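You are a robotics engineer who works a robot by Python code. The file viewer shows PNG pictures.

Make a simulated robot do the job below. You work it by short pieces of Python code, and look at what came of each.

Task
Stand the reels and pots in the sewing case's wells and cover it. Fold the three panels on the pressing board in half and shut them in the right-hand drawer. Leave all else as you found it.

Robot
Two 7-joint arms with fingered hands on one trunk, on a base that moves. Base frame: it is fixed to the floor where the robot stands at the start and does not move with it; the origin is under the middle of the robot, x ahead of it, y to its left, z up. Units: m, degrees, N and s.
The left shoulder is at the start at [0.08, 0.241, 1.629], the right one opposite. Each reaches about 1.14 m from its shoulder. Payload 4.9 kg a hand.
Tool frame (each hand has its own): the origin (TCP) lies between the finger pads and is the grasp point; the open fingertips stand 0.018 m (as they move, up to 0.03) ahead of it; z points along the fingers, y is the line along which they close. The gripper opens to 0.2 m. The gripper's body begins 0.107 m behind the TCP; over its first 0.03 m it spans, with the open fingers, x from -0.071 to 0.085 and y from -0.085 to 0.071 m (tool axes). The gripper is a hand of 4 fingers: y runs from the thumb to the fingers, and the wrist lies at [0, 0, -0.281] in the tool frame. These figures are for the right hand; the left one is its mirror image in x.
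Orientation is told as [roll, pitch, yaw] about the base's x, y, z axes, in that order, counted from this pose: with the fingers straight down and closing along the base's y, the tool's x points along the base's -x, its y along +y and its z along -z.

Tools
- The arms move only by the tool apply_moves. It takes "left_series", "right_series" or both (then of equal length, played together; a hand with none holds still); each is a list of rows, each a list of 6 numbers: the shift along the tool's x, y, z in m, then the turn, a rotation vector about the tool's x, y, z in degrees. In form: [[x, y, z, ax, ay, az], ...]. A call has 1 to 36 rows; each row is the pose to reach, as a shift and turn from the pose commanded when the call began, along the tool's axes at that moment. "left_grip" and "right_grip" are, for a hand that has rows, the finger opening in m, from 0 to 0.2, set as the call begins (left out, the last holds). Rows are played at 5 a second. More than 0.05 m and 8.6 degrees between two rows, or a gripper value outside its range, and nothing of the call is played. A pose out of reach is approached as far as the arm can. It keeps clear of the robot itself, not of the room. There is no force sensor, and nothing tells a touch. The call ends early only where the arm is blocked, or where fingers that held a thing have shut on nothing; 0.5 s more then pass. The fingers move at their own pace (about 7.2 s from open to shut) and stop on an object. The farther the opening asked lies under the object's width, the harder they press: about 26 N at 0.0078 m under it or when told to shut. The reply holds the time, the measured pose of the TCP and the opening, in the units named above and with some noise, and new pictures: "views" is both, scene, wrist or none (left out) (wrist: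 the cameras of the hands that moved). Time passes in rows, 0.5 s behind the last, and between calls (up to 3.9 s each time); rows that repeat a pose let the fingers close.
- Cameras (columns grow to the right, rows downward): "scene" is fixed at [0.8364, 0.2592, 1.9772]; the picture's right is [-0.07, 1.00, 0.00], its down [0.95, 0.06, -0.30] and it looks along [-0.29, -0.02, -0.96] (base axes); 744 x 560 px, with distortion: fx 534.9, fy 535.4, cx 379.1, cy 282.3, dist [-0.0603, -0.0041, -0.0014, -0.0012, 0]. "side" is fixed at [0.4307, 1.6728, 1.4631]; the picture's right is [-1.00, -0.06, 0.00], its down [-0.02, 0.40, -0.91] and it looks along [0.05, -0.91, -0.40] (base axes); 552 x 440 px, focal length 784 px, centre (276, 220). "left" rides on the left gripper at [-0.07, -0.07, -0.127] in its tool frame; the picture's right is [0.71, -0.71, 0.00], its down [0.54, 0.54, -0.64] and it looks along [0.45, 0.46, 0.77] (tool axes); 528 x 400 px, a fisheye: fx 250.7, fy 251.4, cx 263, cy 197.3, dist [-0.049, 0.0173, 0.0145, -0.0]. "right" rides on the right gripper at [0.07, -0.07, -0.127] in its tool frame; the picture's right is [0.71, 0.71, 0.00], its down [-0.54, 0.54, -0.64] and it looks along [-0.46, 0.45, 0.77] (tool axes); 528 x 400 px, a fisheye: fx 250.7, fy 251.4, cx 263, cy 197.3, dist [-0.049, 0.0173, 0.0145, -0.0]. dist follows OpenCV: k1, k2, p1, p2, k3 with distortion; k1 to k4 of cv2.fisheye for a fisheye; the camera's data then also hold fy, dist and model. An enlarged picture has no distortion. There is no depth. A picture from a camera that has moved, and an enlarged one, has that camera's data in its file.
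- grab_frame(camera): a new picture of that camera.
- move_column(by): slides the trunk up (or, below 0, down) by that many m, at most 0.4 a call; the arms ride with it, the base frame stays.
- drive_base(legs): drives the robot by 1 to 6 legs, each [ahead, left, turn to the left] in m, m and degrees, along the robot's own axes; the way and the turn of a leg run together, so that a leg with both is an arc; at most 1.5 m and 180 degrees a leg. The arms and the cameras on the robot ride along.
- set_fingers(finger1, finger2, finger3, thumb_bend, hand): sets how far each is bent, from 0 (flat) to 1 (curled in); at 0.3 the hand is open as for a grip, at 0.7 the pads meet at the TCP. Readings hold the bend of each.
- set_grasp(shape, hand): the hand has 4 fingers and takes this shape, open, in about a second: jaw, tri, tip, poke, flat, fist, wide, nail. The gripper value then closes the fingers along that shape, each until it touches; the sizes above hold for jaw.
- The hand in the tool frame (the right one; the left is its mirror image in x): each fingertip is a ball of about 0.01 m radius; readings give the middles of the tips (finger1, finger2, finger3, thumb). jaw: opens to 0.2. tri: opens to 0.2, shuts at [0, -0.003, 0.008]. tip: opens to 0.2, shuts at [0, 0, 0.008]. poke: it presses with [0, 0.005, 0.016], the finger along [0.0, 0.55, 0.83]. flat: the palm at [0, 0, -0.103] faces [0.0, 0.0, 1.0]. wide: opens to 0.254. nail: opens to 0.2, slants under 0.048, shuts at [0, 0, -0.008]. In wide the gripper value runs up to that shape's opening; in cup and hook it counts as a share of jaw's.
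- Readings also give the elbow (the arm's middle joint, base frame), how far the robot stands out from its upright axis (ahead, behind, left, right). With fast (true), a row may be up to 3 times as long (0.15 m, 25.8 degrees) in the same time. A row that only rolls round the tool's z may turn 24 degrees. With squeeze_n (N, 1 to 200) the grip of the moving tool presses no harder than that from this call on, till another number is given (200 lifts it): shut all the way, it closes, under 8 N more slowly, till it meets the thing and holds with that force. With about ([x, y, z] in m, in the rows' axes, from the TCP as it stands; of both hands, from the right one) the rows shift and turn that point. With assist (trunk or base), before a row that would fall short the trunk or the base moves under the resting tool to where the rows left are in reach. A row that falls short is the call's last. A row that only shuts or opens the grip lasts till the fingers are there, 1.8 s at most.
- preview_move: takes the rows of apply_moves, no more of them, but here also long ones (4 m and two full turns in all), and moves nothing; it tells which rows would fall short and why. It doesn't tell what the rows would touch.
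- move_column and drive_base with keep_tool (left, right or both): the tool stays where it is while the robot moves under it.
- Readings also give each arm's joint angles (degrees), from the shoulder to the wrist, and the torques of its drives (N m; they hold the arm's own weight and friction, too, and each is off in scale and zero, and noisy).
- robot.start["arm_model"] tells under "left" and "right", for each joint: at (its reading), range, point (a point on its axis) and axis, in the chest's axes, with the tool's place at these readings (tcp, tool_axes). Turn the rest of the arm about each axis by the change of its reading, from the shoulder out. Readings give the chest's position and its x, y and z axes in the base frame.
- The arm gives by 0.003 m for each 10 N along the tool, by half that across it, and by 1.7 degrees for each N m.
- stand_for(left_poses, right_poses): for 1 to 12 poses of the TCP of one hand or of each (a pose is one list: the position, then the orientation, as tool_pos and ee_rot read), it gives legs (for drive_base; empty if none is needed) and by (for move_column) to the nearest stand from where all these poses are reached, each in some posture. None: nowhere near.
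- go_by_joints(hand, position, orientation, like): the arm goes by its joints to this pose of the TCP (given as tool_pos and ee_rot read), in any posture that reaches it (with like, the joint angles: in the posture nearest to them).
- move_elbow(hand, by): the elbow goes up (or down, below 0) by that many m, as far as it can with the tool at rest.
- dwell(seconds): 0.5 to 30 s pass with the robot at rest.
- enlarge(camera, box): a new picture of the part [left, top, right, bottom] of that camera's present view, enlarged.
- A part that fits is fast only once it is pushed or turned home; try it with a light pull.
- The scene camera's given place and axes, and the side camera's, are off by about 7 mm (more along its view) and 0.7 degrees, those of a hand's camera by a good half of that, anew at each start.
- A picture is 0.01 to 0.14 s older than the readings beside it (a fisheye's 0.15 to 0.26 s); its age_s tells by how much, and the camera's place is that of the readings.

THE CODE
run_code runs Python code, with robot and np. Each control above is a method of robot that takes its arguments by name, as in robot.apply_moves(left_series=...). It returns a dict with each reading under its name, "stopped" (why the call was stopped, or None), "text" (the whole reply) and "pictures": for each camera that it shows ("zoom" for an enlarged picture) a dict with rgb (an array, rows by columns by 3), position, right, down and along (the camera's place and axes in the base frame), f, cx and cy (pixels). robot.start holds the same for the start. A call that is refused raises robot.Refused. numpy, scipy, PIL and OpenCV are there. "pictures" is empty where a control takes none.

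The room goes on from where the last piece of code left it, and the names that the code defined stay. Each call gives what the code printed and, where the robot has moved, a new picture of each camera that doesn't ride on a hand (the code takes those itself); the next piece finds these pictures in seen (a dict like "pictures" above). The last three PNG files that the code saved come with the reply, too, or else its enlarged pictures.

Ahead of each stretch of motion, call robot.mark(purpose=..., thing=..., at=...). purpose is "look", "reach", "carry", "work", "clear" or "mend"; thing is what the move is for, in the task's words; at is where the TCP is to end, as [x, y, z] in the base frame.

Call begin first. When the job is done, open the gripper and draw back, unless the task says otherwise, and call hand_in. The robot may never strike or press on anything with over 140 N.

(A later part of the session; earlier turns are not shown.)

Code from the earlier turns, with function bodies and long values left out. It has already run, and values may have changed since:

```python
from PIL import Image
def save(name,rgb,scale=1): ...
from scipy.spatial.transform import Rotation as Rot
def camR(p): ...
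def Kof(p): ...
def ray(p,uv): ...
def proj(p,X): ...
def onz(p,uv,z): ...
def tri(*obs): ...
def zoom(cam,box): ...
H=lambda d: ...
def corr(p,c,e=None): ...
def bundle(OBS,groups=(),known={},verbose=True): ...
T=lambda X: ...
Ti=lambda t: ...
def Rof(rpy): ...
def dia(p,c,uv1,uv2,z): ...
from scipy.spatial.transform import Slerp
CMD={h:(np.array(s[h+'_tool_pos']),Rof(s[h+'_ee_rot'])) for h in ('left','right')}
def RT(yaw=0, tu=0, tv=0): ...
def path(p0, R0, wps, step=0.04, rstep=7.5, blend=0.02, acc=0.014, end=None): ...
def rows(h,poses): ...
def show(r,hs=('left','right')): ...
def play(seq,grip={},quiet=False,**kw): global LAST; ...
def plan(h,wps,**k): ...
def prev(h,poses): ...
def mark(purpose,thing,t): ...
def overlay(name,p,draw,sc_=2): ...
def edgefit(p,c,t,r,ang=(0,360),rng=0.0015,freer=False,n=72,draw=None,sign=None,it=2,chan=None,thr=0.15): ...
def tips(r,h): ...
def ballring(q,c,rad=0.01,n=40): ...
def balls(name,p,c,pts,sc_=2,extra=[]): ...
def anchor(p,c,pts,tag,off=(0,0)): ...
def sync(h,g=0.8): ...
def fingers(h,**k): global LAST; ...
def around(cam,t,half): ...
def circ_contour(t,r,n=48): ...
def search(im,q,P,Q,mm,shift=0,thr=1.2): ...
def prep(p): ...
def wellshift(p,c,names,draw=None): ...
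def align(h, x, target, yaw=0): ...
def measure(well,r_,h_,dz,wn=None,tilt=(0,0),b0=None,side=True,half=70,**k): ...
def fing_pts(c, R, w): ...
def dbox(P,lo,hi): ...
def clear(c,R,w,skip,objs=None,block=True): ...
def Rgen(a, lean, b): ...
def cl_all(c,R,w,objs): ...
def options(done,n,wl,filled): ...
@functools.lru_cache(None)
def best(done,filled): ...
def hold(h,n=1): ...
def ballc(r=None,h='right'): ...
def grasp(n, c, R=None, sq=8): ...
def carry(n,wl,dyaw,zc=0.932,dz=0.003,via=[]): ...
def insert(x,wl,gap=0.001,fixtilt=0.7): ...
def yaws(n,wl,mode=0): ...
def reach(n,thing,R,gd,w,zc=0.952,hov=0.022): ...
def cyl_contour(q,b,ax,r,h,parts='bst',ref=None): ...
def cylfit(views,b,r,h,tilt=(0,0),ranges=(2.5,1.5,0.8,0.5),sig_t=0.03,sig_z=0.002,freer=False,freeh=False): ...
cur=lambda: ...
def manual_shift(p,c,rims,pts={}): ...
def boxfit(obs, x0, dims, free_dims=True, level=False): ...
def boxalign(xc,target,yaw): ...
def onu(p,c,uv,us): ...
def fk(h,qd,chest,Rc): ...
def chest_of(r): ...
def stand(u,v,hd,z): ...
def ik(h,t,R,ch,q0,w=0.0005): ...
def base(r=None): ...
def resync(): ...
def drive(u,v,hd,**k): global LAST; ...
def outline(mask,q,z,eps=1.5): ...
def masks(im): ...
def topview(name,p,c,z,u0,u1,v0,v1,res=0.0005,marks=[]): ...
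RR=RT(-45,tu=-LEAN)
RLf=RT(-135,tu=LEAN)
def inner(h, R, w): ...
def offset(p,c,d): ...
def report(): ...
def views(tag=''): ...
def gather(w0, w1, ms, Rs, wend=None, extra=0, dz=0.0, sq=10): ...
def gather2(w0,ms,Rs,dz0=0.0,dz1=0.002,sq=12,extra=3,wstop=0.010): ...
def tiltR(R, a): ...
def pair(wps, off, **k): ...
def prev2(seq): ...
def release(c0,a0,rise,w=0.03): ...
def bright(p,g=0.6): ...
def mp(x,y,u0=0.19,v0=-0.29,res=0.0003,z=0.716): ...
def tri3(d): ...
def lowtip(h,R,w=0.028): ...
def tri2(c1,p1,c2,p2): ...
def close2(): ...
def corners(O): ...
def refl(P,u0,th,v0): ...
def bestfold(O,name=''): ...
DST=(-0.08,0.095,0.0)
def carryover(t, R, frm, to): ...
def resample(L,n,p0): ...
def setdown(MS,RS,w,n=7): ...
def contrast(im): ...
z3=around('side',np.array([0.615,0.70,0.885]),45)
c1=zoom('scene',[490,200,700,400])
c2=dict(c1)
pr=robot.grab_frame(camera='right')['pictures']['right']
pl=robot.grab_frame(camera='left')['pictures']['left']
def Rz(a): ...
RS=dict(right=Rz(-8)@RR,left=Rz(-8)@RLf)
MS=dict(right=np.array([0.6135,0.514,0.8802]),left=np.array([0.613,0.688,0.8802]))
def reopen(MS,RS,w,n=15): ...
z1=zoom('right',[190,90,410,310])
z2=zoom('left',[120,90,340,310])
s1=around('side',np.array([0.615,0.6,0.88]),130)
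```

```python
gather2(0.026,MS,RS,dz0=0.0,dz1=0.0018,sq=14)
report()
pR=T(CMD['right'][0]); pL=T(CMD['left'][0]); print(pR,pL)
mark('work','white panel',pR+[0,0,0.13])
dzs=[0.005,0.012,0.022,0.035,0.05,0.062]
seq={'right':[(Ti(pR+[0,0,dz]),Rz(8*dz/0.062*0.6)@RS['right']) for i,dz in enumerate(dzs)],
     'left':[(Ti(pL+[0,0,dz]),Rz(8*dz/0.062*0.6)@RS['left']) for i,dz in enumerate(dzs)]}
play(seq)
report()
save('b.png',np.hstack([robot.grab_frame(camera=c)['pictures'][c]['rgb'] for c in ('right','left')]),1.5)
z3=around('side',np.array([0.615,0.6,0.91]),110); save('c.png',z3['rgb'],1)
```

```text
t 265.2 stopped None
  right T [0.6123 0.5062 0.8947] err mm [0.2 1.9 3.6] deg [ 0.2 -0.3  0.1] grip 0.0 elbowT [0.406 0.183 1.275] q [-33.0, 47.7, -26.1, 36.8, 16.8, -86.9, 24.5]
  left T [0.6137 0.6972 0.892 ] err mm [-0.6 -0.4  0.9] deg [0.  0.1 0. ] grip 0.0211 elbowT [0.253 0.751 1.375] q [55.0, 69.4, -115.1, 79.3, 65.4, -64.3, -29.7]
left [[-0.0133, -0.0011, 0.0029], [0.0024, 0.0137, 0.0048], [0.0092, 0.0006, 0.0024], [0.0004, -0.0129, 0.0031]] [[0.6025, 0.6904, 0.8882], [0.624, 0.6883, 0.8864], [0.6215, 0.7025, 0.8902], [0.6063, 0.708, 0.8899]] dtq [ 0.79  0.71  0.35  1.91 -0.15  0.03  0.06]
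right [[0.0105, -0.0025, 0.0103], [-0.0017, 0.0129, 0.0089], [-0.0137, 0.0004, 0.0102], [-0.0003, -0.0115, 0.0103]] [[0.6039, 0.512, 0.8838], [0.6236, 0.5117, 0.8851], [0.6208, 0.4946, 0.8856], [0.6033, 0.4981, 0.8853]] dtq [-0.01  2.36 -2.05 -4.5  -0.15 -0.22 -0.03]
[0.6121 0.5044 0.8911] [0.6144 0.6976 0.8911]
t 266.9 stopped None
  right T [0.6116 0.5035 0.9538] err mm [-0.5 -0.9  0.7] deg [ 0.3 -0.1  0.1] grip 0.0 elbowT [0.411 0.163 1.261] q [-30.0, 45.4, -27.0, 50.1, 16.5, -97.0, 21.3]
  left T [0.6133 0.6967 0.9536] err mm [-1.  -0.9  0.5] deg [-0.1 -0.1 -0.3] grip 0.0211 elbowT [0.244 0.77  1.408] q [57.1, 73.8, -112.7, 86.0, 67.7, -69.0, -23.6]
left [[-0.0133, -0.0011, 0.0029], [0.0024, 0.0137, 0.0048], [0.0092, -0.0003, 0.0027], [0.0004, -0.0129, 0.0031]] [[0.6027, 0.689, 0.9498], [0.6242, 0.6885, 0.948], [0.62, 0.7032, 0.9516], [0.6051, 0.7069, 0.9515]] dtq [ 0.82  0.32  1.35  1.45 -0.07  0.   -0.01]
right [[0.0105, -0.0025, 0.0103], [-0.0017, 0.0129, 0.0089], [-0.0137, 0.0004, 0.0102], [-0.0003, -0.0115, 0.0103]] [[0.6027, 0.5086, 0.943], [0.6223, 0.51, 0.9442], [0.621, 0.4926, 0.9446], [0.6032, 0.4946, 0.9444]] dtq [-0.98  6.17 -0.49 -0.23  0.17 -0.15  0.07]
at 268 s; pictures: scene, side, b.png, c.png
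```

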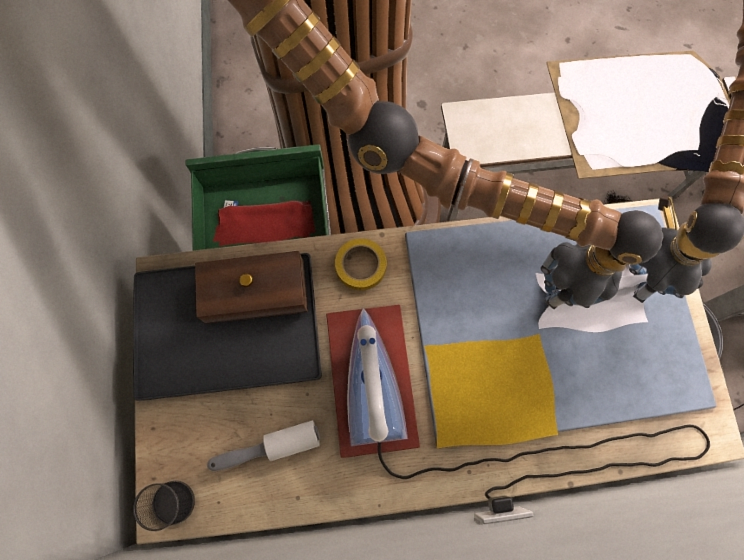

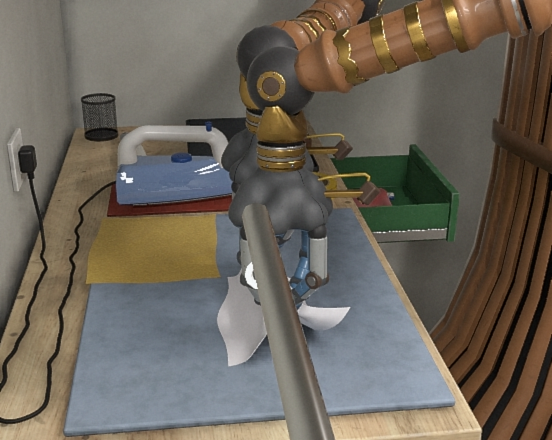

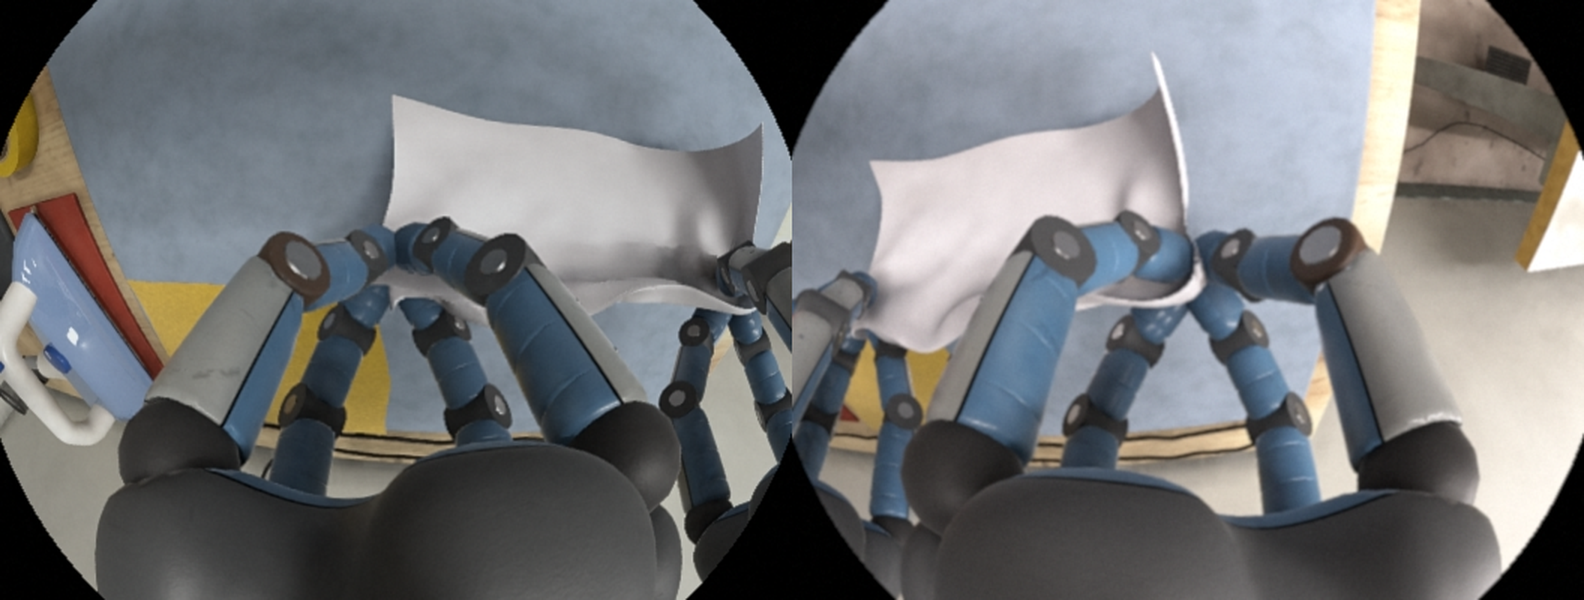

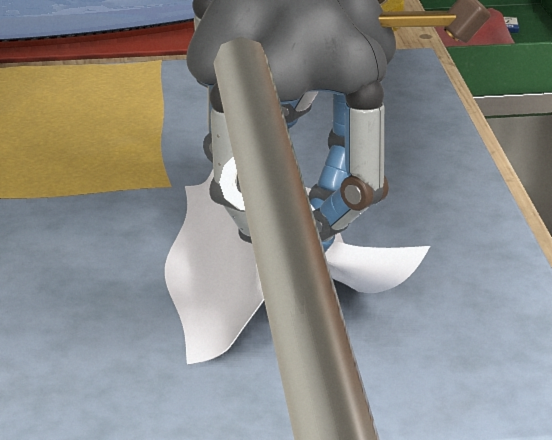

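```python
R0=dict(right=RR,left=RLf)
def pose2(c,psi,a,half):
    return {h:(np.array(c)+Rz(psi)@np.array([0,s*half,0]),Rz(psi)@tiltR(R0[h],a)) for h,s in (('right',-1),('left',1))}
def pair2(wps,half,**k):
    # wps: (centre, yaw, tilt); both hands follow one timing
    P=[pose2(c,psi,a,half) for c,psi,a in wps]
    c0=(CMD['left'][0]+CMD['right'][0])/2
    mid=path(c0,CMD['right'][1],[(Ti(np.array(w[0])),p['right'][1]) for w,p in zip(wps,P)],**k)
    # progress of each row along the waypoints, from the right hand's orientation and the centre
    C=np.array([c0]+[Ti(np.array(w[0])) for w in wps]); out={'right':[],'left':[]}
    O=np.array([(CMD['left'][0]-CMD['right'][0])/2]+[Ti(p['left'][0])-Ti(np.array(w[0])) for w,p in zip(wps,P)])
    sl={h:Slerp(np.arange(len(C)),Rot.from_matrix([CMD[h][1]]+[p[h][1] for p in P])) for h in out}
    xs=np.linspace(0,len(C)-1,3001); PP=np.array([np.interp(xs,np.arange(len(C)),C[:,j]) for j in range(3)]).T; last=0
    for i,(p,R) in enumerate(mid):
        j=last+np.argmin(np.linalg.norm(PP[last:]-p,axis=1)); last=j; x=xs[j] if i<len(mid)-1 else len(C)-1
        o=np.array([np.interp(x,np.arange(len(C)),O[:,m]) for m in range(3)]); o*=np.interp(x,np.arange(len(C)),np.linalg.norm(O,axis=1))/np.linalg.norm(o)
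        out['right'].append((p-o,sl['right'](x).as_matrix())); out['left'].append((p+o,sl['left'](x).as_matrix()))
    return out
HALF=np.linalg.norm(CMD['left'][0]-CMD['right'][0])/2; print(HALF)
mark('work','white panel',np.array([0.59,0.5,1.015]))
seq=pair2([((0.61,0.60,0.99),0,0),((0.585,0.595,1.015),2,3)],HALF,step=0.025,acc=0.008,blend=0.02)
play(seq)
save('b.png',np.hstack([robot.grab_frame(camera=c)['pictures'][c]['rgb'] for c in ('right','left')]),1.5)
z3=around('side',np.array([0.585,0.6,0.96]),110); save('c.png',z3['rgb'],1)
z4=zoom('scene',[510,200,720,380]); save('a.png',z4['rgb'],1)
```

```text
0.09662403159763867
t 269.5 stopped None
  right T [0.5878 0.498  1.0155] err mm [-0.6 -0.4  0.5] deg [-0.2  0.   0.1] grip 0.0 elbowT [0.408 0.144 1.243] q [-27.5, 42.5, -31.0, 65.7, 15.4, -107.2, 20.9]
  left T [0.5808 0.6907 1.0157] err mm [-0.8 -0.8  0.7] deg [0.1 0.2 0.1] grip 0.0208 elbowT [0.2   0.798 1.441] q [63.8, 78.1, -111.4, 99.2, 66.7, -71.9, -13.0]
at 270 s; pictures: scene, side, b.png, c.png, a.png
```

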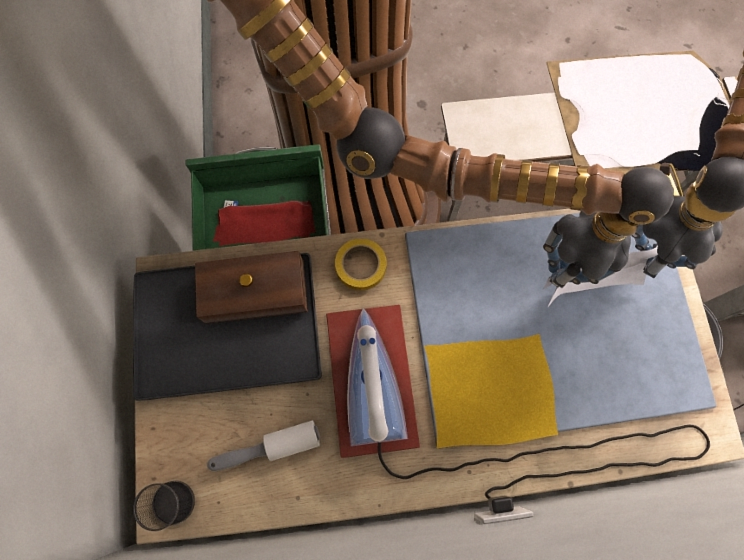

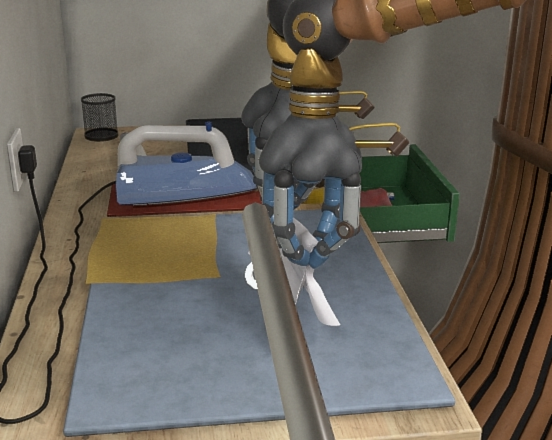

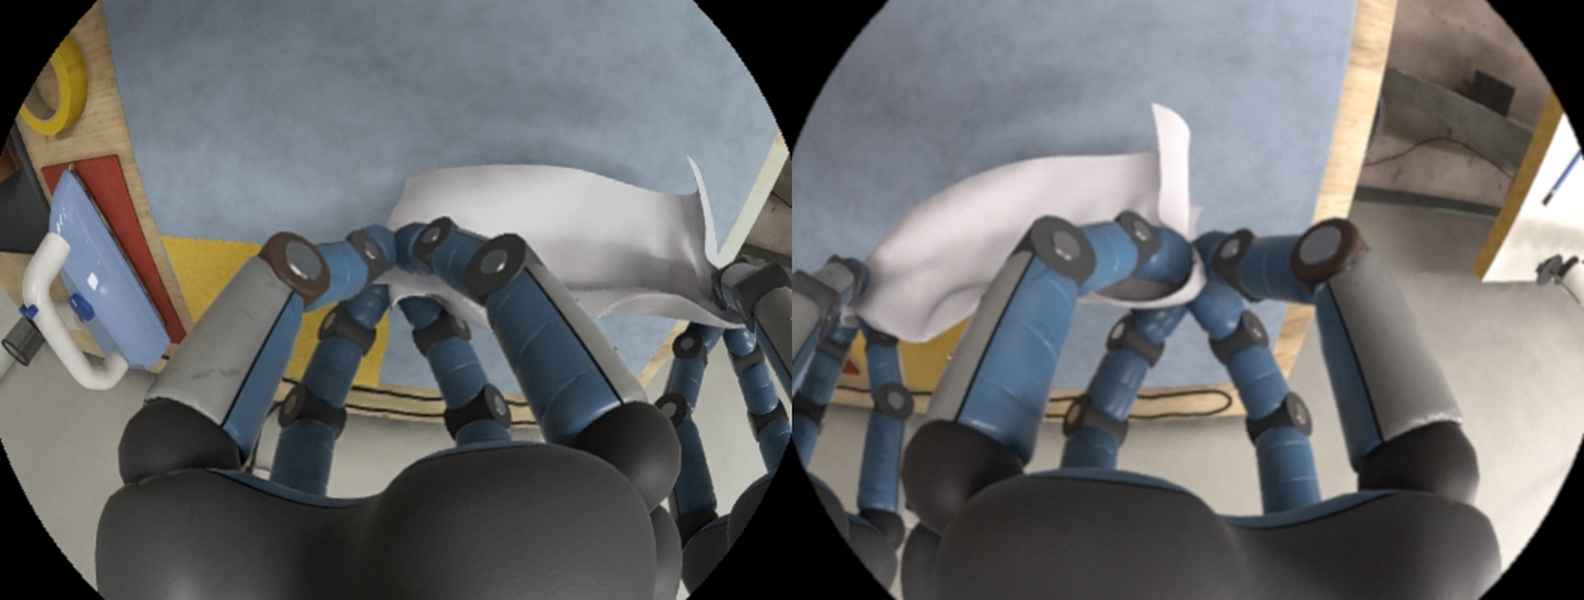

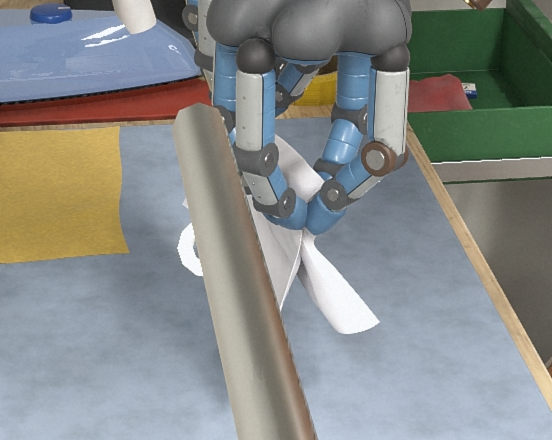

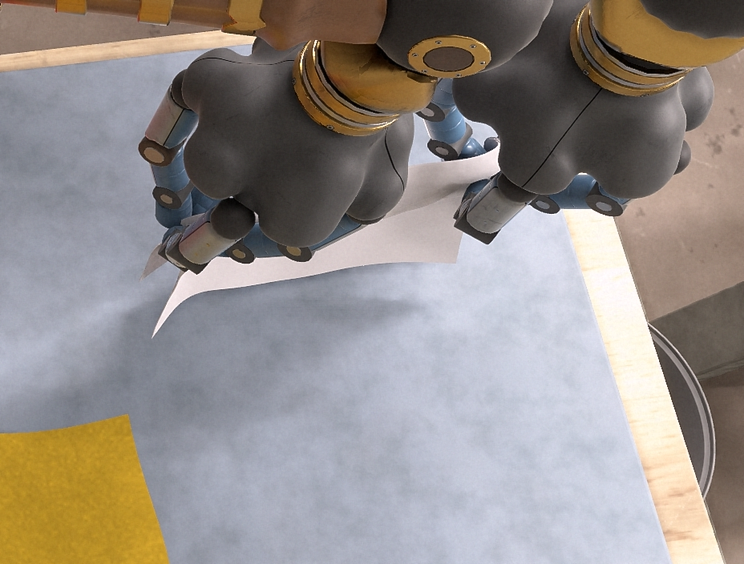

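```python
mark('carry','white panel',np.array([0.24,-0.214,0.92]))
drive(*DST)
def twist(seq,tw,n0,n1):
    out={}
    for h,L in seq.items():
        out[h]=[]
        for i,(p,R) in enumerate(L):
            a=np.clip((i+1-n0)/(n1-n0),0,1); out[h].append((p,R@Rot.from_rotvec([0,0,-np.radians(tw[h])*a]).as_matrix()))
    return out
TW=dict(right=-8,left=-22)
seq=pair2([((0.37,0.33,1.005),-4,22),((0.28,0.17,0.995),0,22),((0.255,-0.1178,0.965),0,8),((0.245,-0.1178,0.925),0,0)],HALF,step=0.04,acc=0.01,blend=0.04,end=0.006)
seq=twist(seq,TW,2,14)
prev2(seq)
for i in range(0,len(seq['right']),2): print(T(seq['right'][i][0]).round(3),T(seq['left'][i][0]).round(3),np.linalg.norm(seq['right'][i][0]-seq['left'][i][0]).round(4))
```

```text
leg [ -0.121  -0.021 -12.65 ] base [-0.0774  0.1006  0.45  ] None [-0.0899, 0.0862, 1.5482]
t 272.4 stopped None
  left T [0.5724 0.5245 1.0165] err mm [0. 0. 0.] deg [0. 0. 0.] grip 0.0205 elbowT [0.226 0.713 1.441] q [63.8, 78.1, -111.4, 99.1, 66.7, -71.9, -13.1]
  right T [0.5369 0.3344 1.0165] err mm [0. 0. 0.] deg [0. 0. 0.] grip 0.0 elbowT [0.285 0.027 1.242] q [-27.4, 42.4, -31.0, 65.9, 15.4, -107.1, 20.9]
24 every row is in reach
left fingertips at the last pose, as now bent (base frame): [[0.234, 0.018, 0.92], [0.254, 0.015, 0.919], [0.251, 0.03, 0.922], [0.238, 0.036, 0.921]]
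right fingertips at the last pose, as now bent (base frame): [[0.271, -0.161, 0.913], [0.29, -0.159, 0.914], [0.292, -0.176, 0.914], [0.273, -0.175, 0.915]]
[0.532 0.332 1.016] [0.567 0.522 1.016] 0.1933
[0.5   0.313 1.014] [0.53  0.503 1.014] 0.1933
[0.439 0.278 1.01 ] [0.462 0.469 1.01 ] 0.1933
[0.376 0.239 1.006] [0.391 0.431 1.006] 0.1933
[0.334 0.178 1.002] [0.343 0.371 1.002] 0.1932
[0.299 0.11  0.997] [0.302 0.303 0.997] 0.1932
[0.277 0.037 0.991] [0.277 0.231 0.991] 0.1932
[ 0.27  -0.04   0.983] [0.27  0.153 0.983] 0.1932
[ 0.263 -0.117  0.975] [0.263 0.076 0.975] 0.1932
[ 0.258 -0.185  0.968] [0.258 0.008 0.968] 0.1932
[ 0.251 -0.214  0.95 ] [ 0.251 -0.021  0.95 ] 0.1932
[ 0.246 -0.214  0.928] [ 0.246 -0.021  0.928] 0.1932
at 273 s; pictures: scene, side
```

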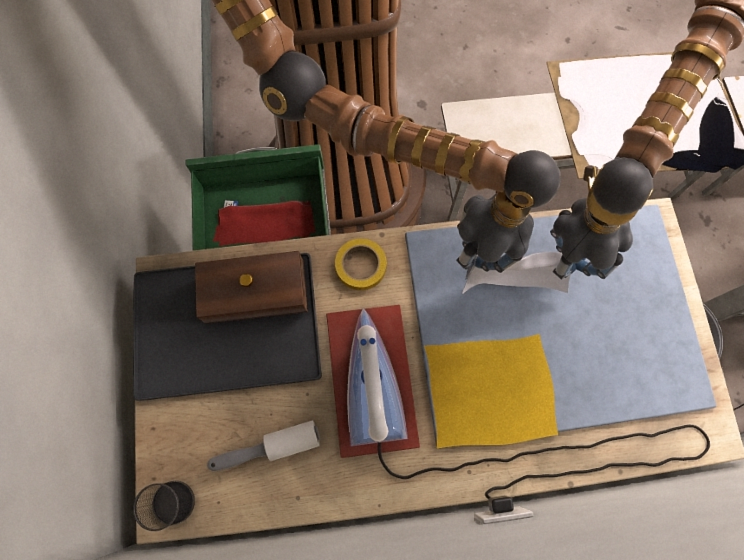

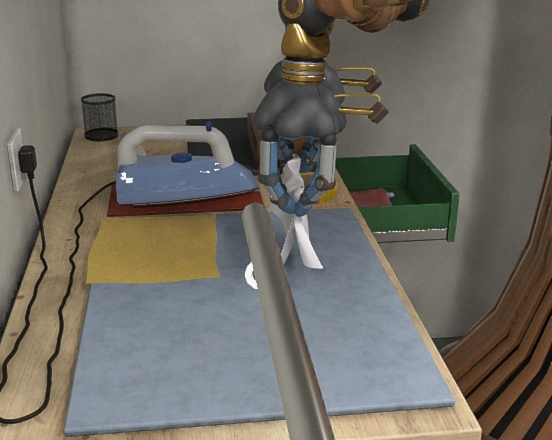

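```python
play(seq)
pr=robot.grab_frame(camera='right')['pictures']['right']; pl=robot.grab_frame(camera='left')['pictures']['left']
save('b.png',np.hstack([pr['rgb'],pl['rgb']]),1.5)
z3=around('side',np.array([0.27,-0.05,0.84]),70); save('c.png',z3['rgb'],1)
topview('a1.png',pr,'right',0.793,0.10,0.40,-0.35,0.10,res=0.0006); topview('a2.png',pl,'left',0.793,0.10,0.40,-0.35,0.10,res=0.0006)
im=np.hstack([np.array(Image.open('a1.png')),np.array(Image.open('a2.png'))]); B=np.array(Image.open('b.png')); C_=np.array(Image.open('c.png'))
save('a.png',im,1); save('b.png',B,1); save('c.png',C_,1)
```

```text
t 282.6 stopped None
  right T [ 0.2448 -0.2138  0.9242] err mm [-0.2  0.6 -0.8] deg [-0.2 -0.1  0. ] grip 0.0 elbowT [-0.165 -0.149  1.133] q [-0.1, -27.5, 6.4, 133.0, -3.3, -104.8, -43.1]
  left T [ 0.2458 -0.0209  0.9236] err mm [ 0.8  0.3 -1.4] deg [-0.   0.   0.1] grip 0.0202 elbowT [0.178 0.355 1.136] q [18.5, 23.1, -95.0, 108.1, 23.0, -110.5, 15.9]
at 283 s; pictures: scene, side, a.png, b.png, c.png
```

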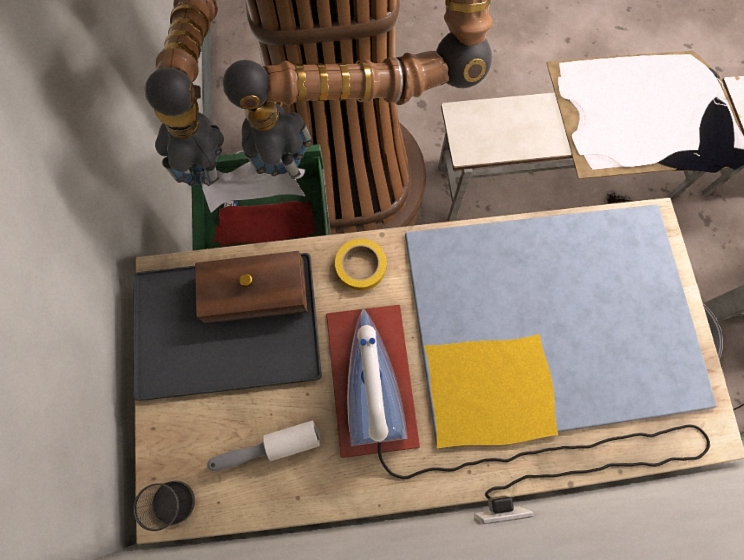

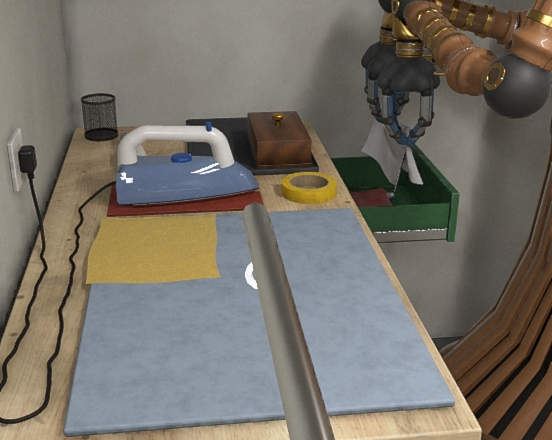

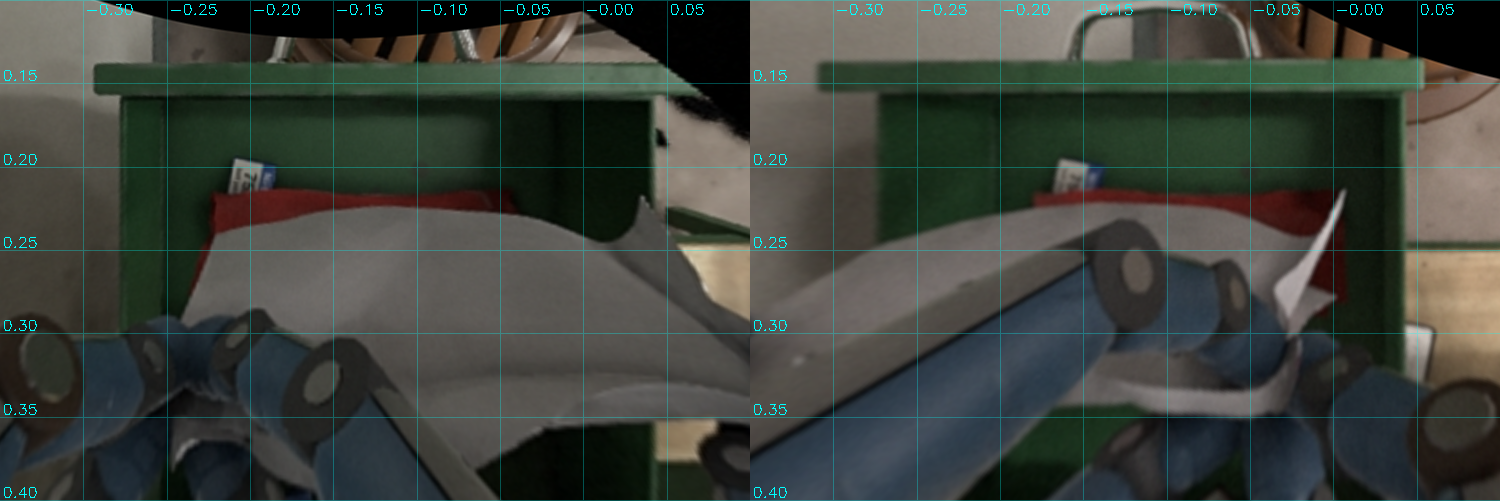

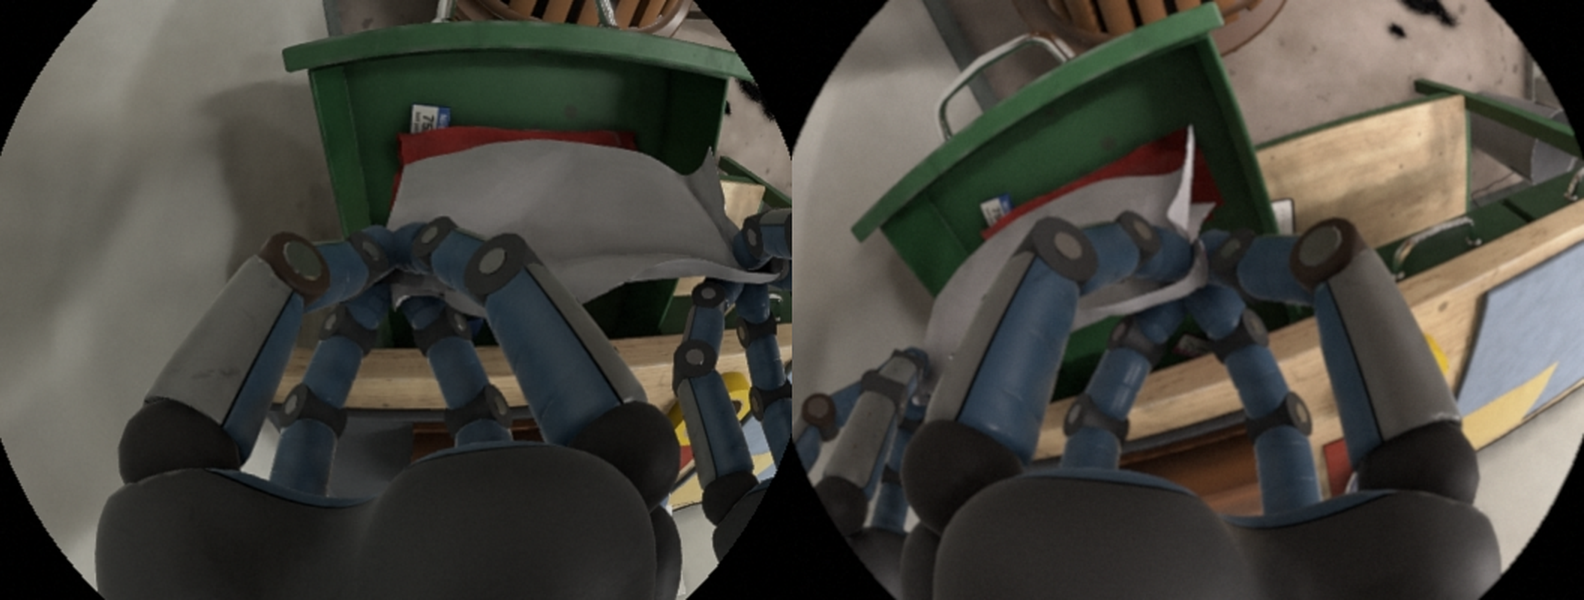

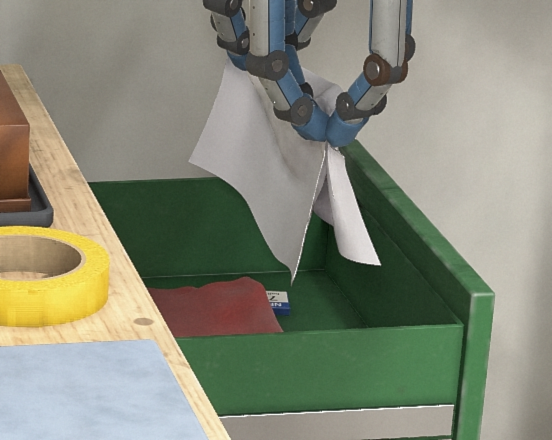

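```python
def keyseq(keys,half,step=0.013,rstep=4):
    # keys: (u, v, z, tilt, twist right, twist left); smooth through them from the commanded poses
    def P(k):
        p=pose2(k[:3],0,k[3],half)
        return {h:(Ti(p[h][0]),p[h][1]@Rot.from_rotvec([0,0,-np.radians(t)]).as_matrix()) for h,t in (('right',k[4]),('left',k[5]))}
    K=[P(k) for k in keys]
    s={h:path(*CMD[h],[k[h] for k in K],step=step,rstep=100,blend=0.008,acc=0.006,end=0.004) for h in ('right','left')}
    n=max(len(v) for v in s.values())
    return {h:(v if len(v)==n else resample(v,n,CMD[h])) for h,v in s.items()}
VC=-0.1185
seq=keyseq([(0.228,VC,0.875,-5,-8,-22),(0.205,VC,0.822,-12,-8,-22),(0.24,VC,0.807,-12,-8,-22),(0.272,VC,0.793,-12,-8,-22),(0.298,VC,0.776,-10,-5,-17),(0.314,VC,0.757,-6,0,-10)],HALF)
prev2(seq)
mark('carry','white panel',np.array([0.314,-0.215,0.757]))
play({h:v[:14] for h,v in seq.items()})
pr=robot.grab_frame(camera='right')['pictures']['right']; pl=robot.grab_frame(camera='left')['pictures']['left']
save('b.png',np.hstack([bright(pr,0.7)['rgb'],bright(pl,0.7)['rgb']]),1.5)
ps=zoom('scene',[170,130,350,270]); save('a.png',ps['rgb'],1.3)
z3=around('side',np.array([0.27,-0.05,0.79]),60); save('c.png',z3['rgb'],1)
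```

```text
22 every row is in reach
left fingertips at the last pose, as now bent (base frame): [[0.303, 0.028, 0.752], [0.323, 0.029, 0.75], [0.318, 0.043, 0.754], [0.304, 0.046, 0.754]]
right fingertips at the last pose, as now bent (base frame): [[0.338, -0.15, 0.746], [0.355, -0.146, 0.745], [0.36, -0.161, 0.745], [0.342, -0.164, 0.748]]
t 290.7 stopped None
  right T [ 0.2512 -0.2149  0.8014] err mm [ 0.5  0.2 -0.9] deg [-0.1 -0.  -0.1] grip 0.0 elbowT [-0.105 -0.151  1.113] q [-1.4, -19.4, 6.5, 110.0, -5.0, -101.9, -42.7]
  left T [ 0.2522 -0.0212  0.8015] err mm [ 1.5  0.6 -0.8] deg [0.3 0.1 0.1] grip 0.02 elbowT [0.176 0.339 1.134] q [13.2, 22.1, -88.2, 86.2, 31.8, -96.6, 6.2]
at 292 s; pictures: scene, side, b.png, a.png, c.png
```

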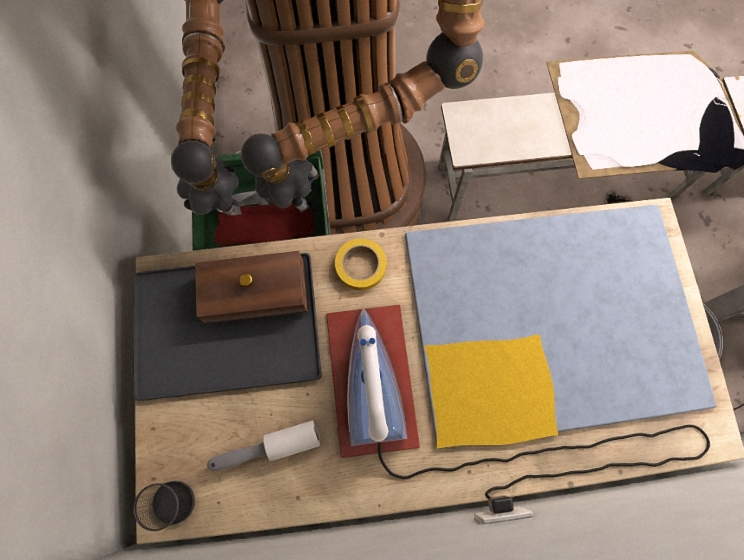

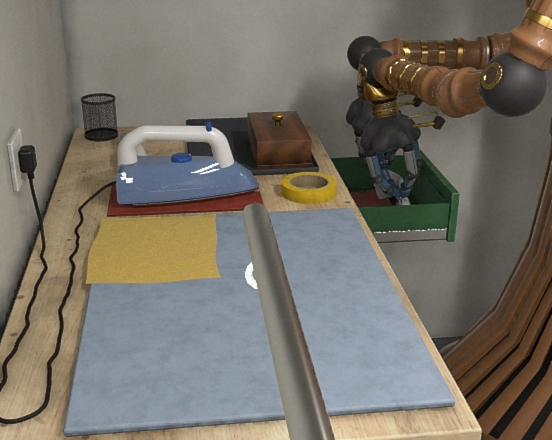

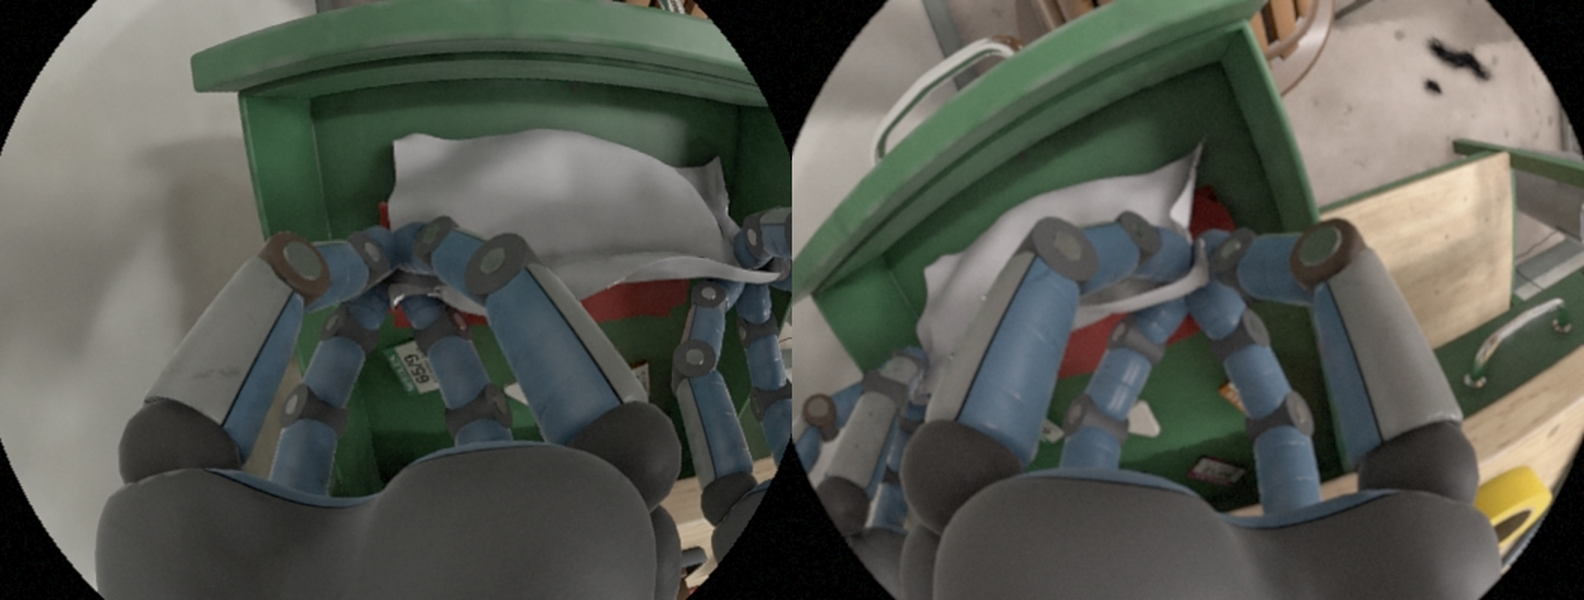

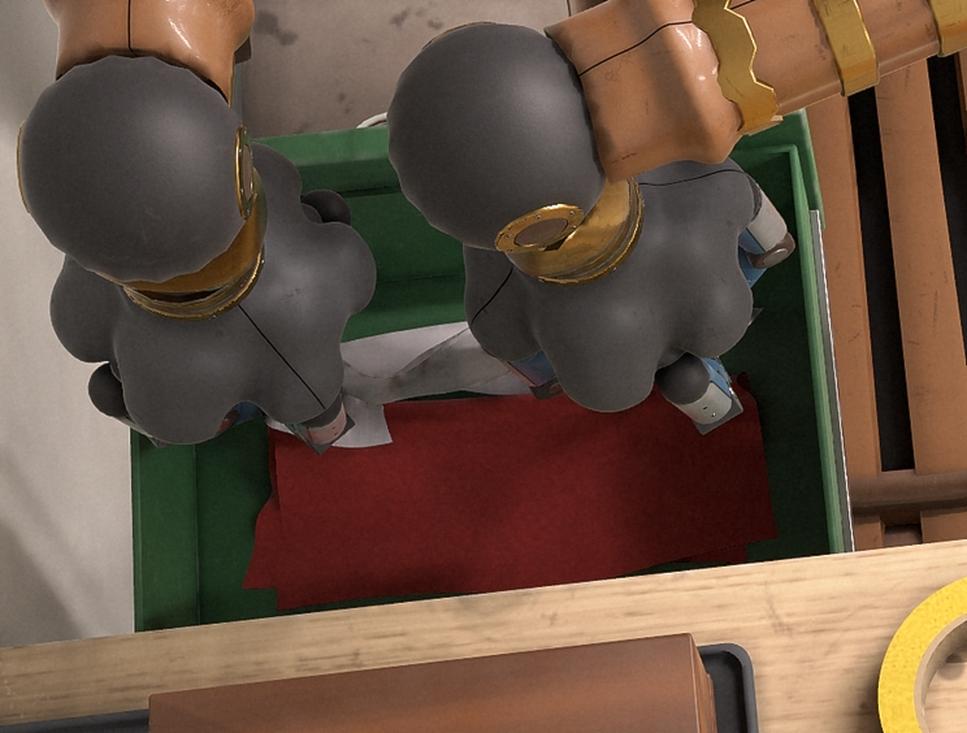

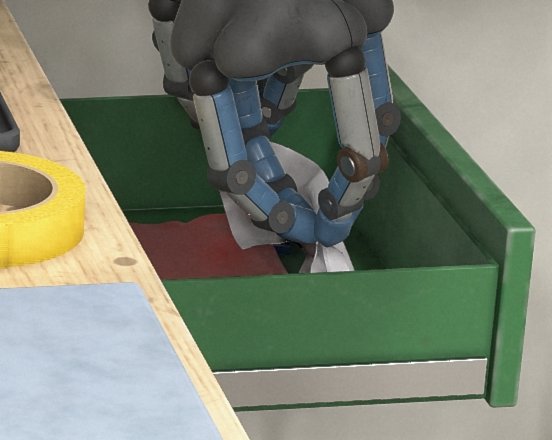

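```python
ps=zoom('scene',[205,180,285,240]); save('a.png',bright(ps,0.7)['rgb'],1.2)
z3=around('side',np.array([0.26,-0.18,0.76]),35); save('c.png',bright(z3,0.7)['rgb'],1.2)
z1=zoom('right',[215,130,345,260]); save('b.png',bright(z1,0.7)['rgb'],1.2)
```

```text
at 297 s; pictures: a.png, c.png, b.png
```

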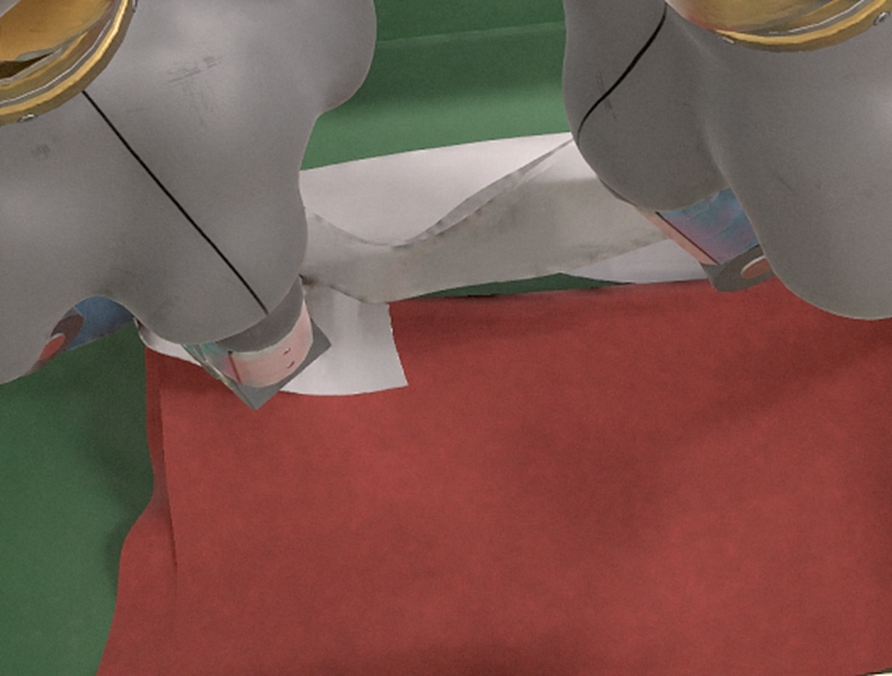

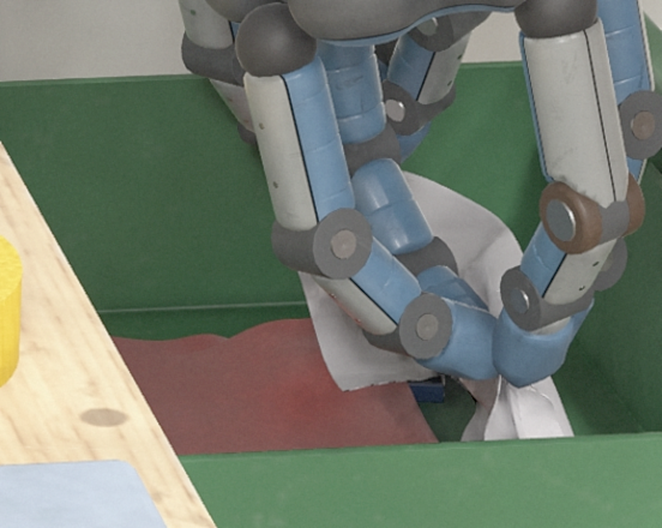

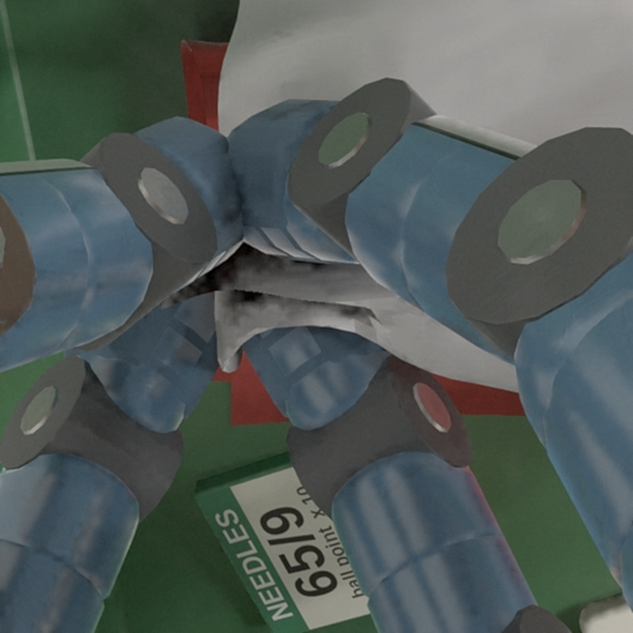

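```python
mark('mend','white panel',np.array([0.245,-0.215,0.865]))
seq=keyseq([(0.247,VC,0.83,-8,-20,-22),(0.245,VC,0.865,-3,-38,-22)],HALF,step=0.014)
print(len(seq['right']))
play(seq)
def look3():
    pr=robot.grab_frame(camera='right')['pictures']['right']; pl=robot.grab_frame(camera='left')['pictures']['left']
    save('b.png',np.hstack([bright(pr,0.7)['rgb'],bright(pl,0.7)['rgb']]),1.5)
    ps=zoom('scene',[170,130,350,270]); save('a.png',bright(ps,0.8)['rgb'],1.3)
    z3=around('side',np.array([0.27,-0.10,0.79]),50); save('c.png',z3['rgb'],1.2)
    return pr,pl,ps,z3
pr,pl,ps,z3=look3()
```

```text
8
t 298.8 stopped None
  right T [ 0.2457 -0.2143  0.8643] err mm [ 0.7  0.8 -0.7] deg [ 0.4  0.2 -0.1] grip 0.0 elbowT [-0.151 -0.128  1.128] q [6.7, -25.7, 2.0, 123.6, -5.3, -100.2, -16.1]
  left T [ 0.2455 -0.0209  0.8644] err mm [ 0.5  1.  -0.6] deg [0.3 0.1 0.2] grip 0.02 elbowT [0.169 0.354 1.132] q [19.3, 21.8, -95.9, 99.9, 23.7, -103.6, 12.9]
at 300 s; pictures: scene, side, b.png, a.png, c.png
```

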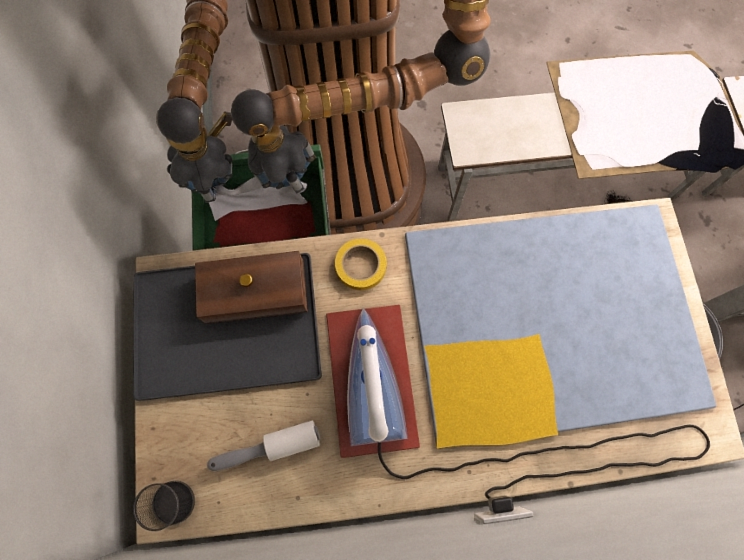

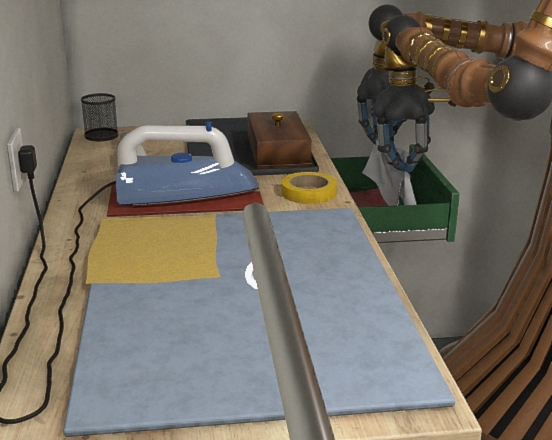

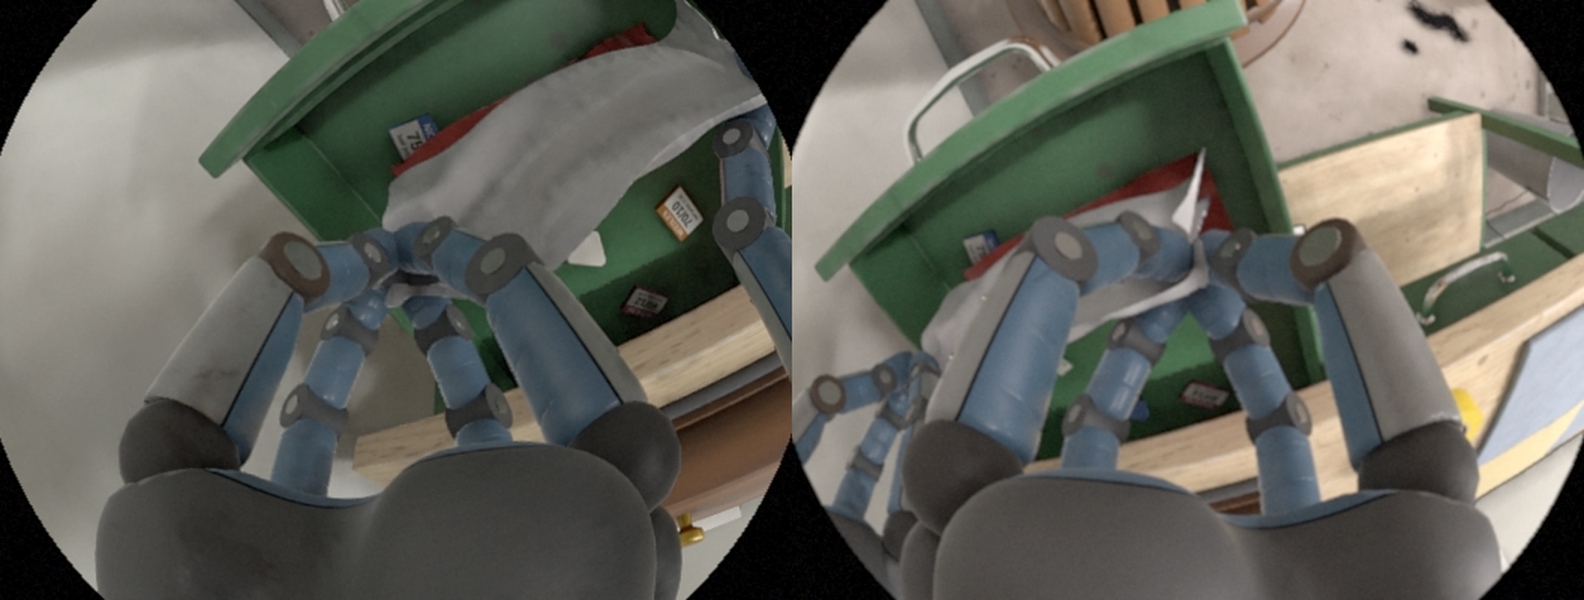

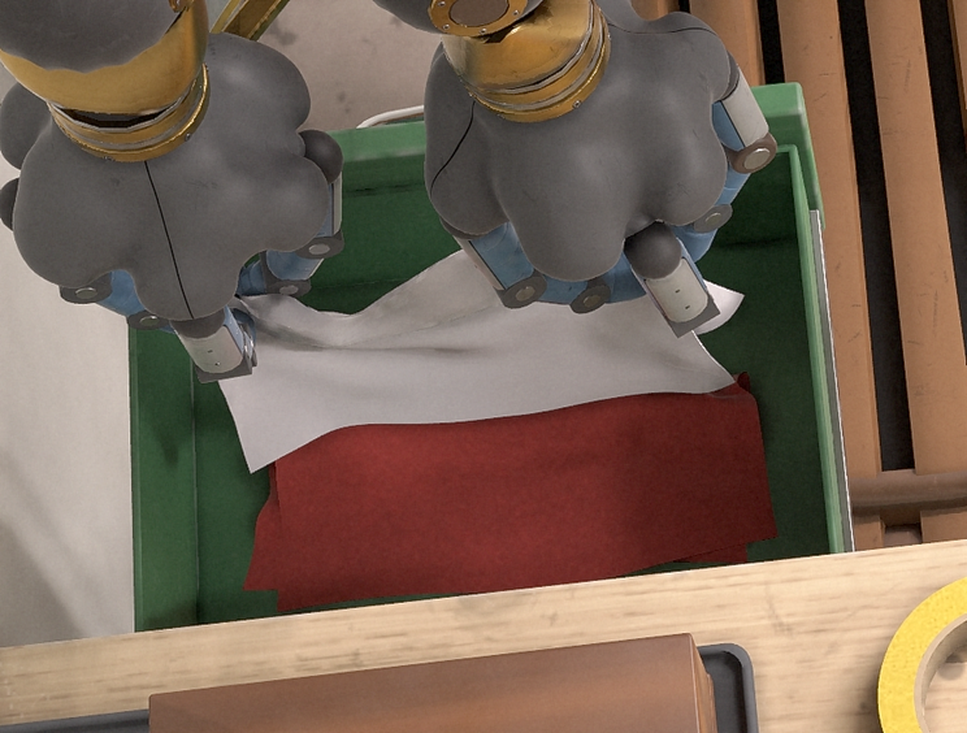

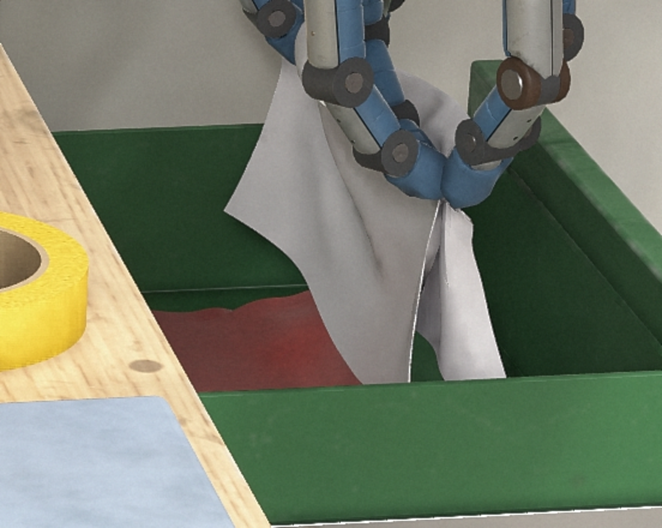

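```python
mark('carry','white panel',np.array([0.314,-0.215,0.757]))
seq=keyseq([(0.222,VC-0.005,0.845,-6,-45,-22),(0.207,VC-0.008,0.820,-9,-48,-22),(0.24,VC-0.002,0.808,-9,-48,-22),(0.262,VC+0.002,0.798,-9,-46,-22)],HALF)
print(len(seq['right']))
play(seq)
pr,pl,ps,z3=look3()
```

```text
12
t 302.9 stopped None
  right T [ 0.2624 -0.2125  0.797 ] err mm [ 0.4  0.6 -1. ] deg [ 0.3 -0.2 -0.2] grip 0.0 elbowT [-0.106 -0.128  1.114] q [8.4, -19.7, -0.2, 110.0, -7.0, -98.0, -7.7]
  left T [ 0.2621 -0.019   0.7969] err mm [ 0.1  0.9 -1.1] deg [0.1 0.2 0.1] grip 0.02 elbowT [0.173 0.341 1.133] q [14.5, 21.7, -89.4, 86.6, 28.7, -95.4, 6.2]
at 304 s; pictures: scene, side, b.png, a.png, c.png
```

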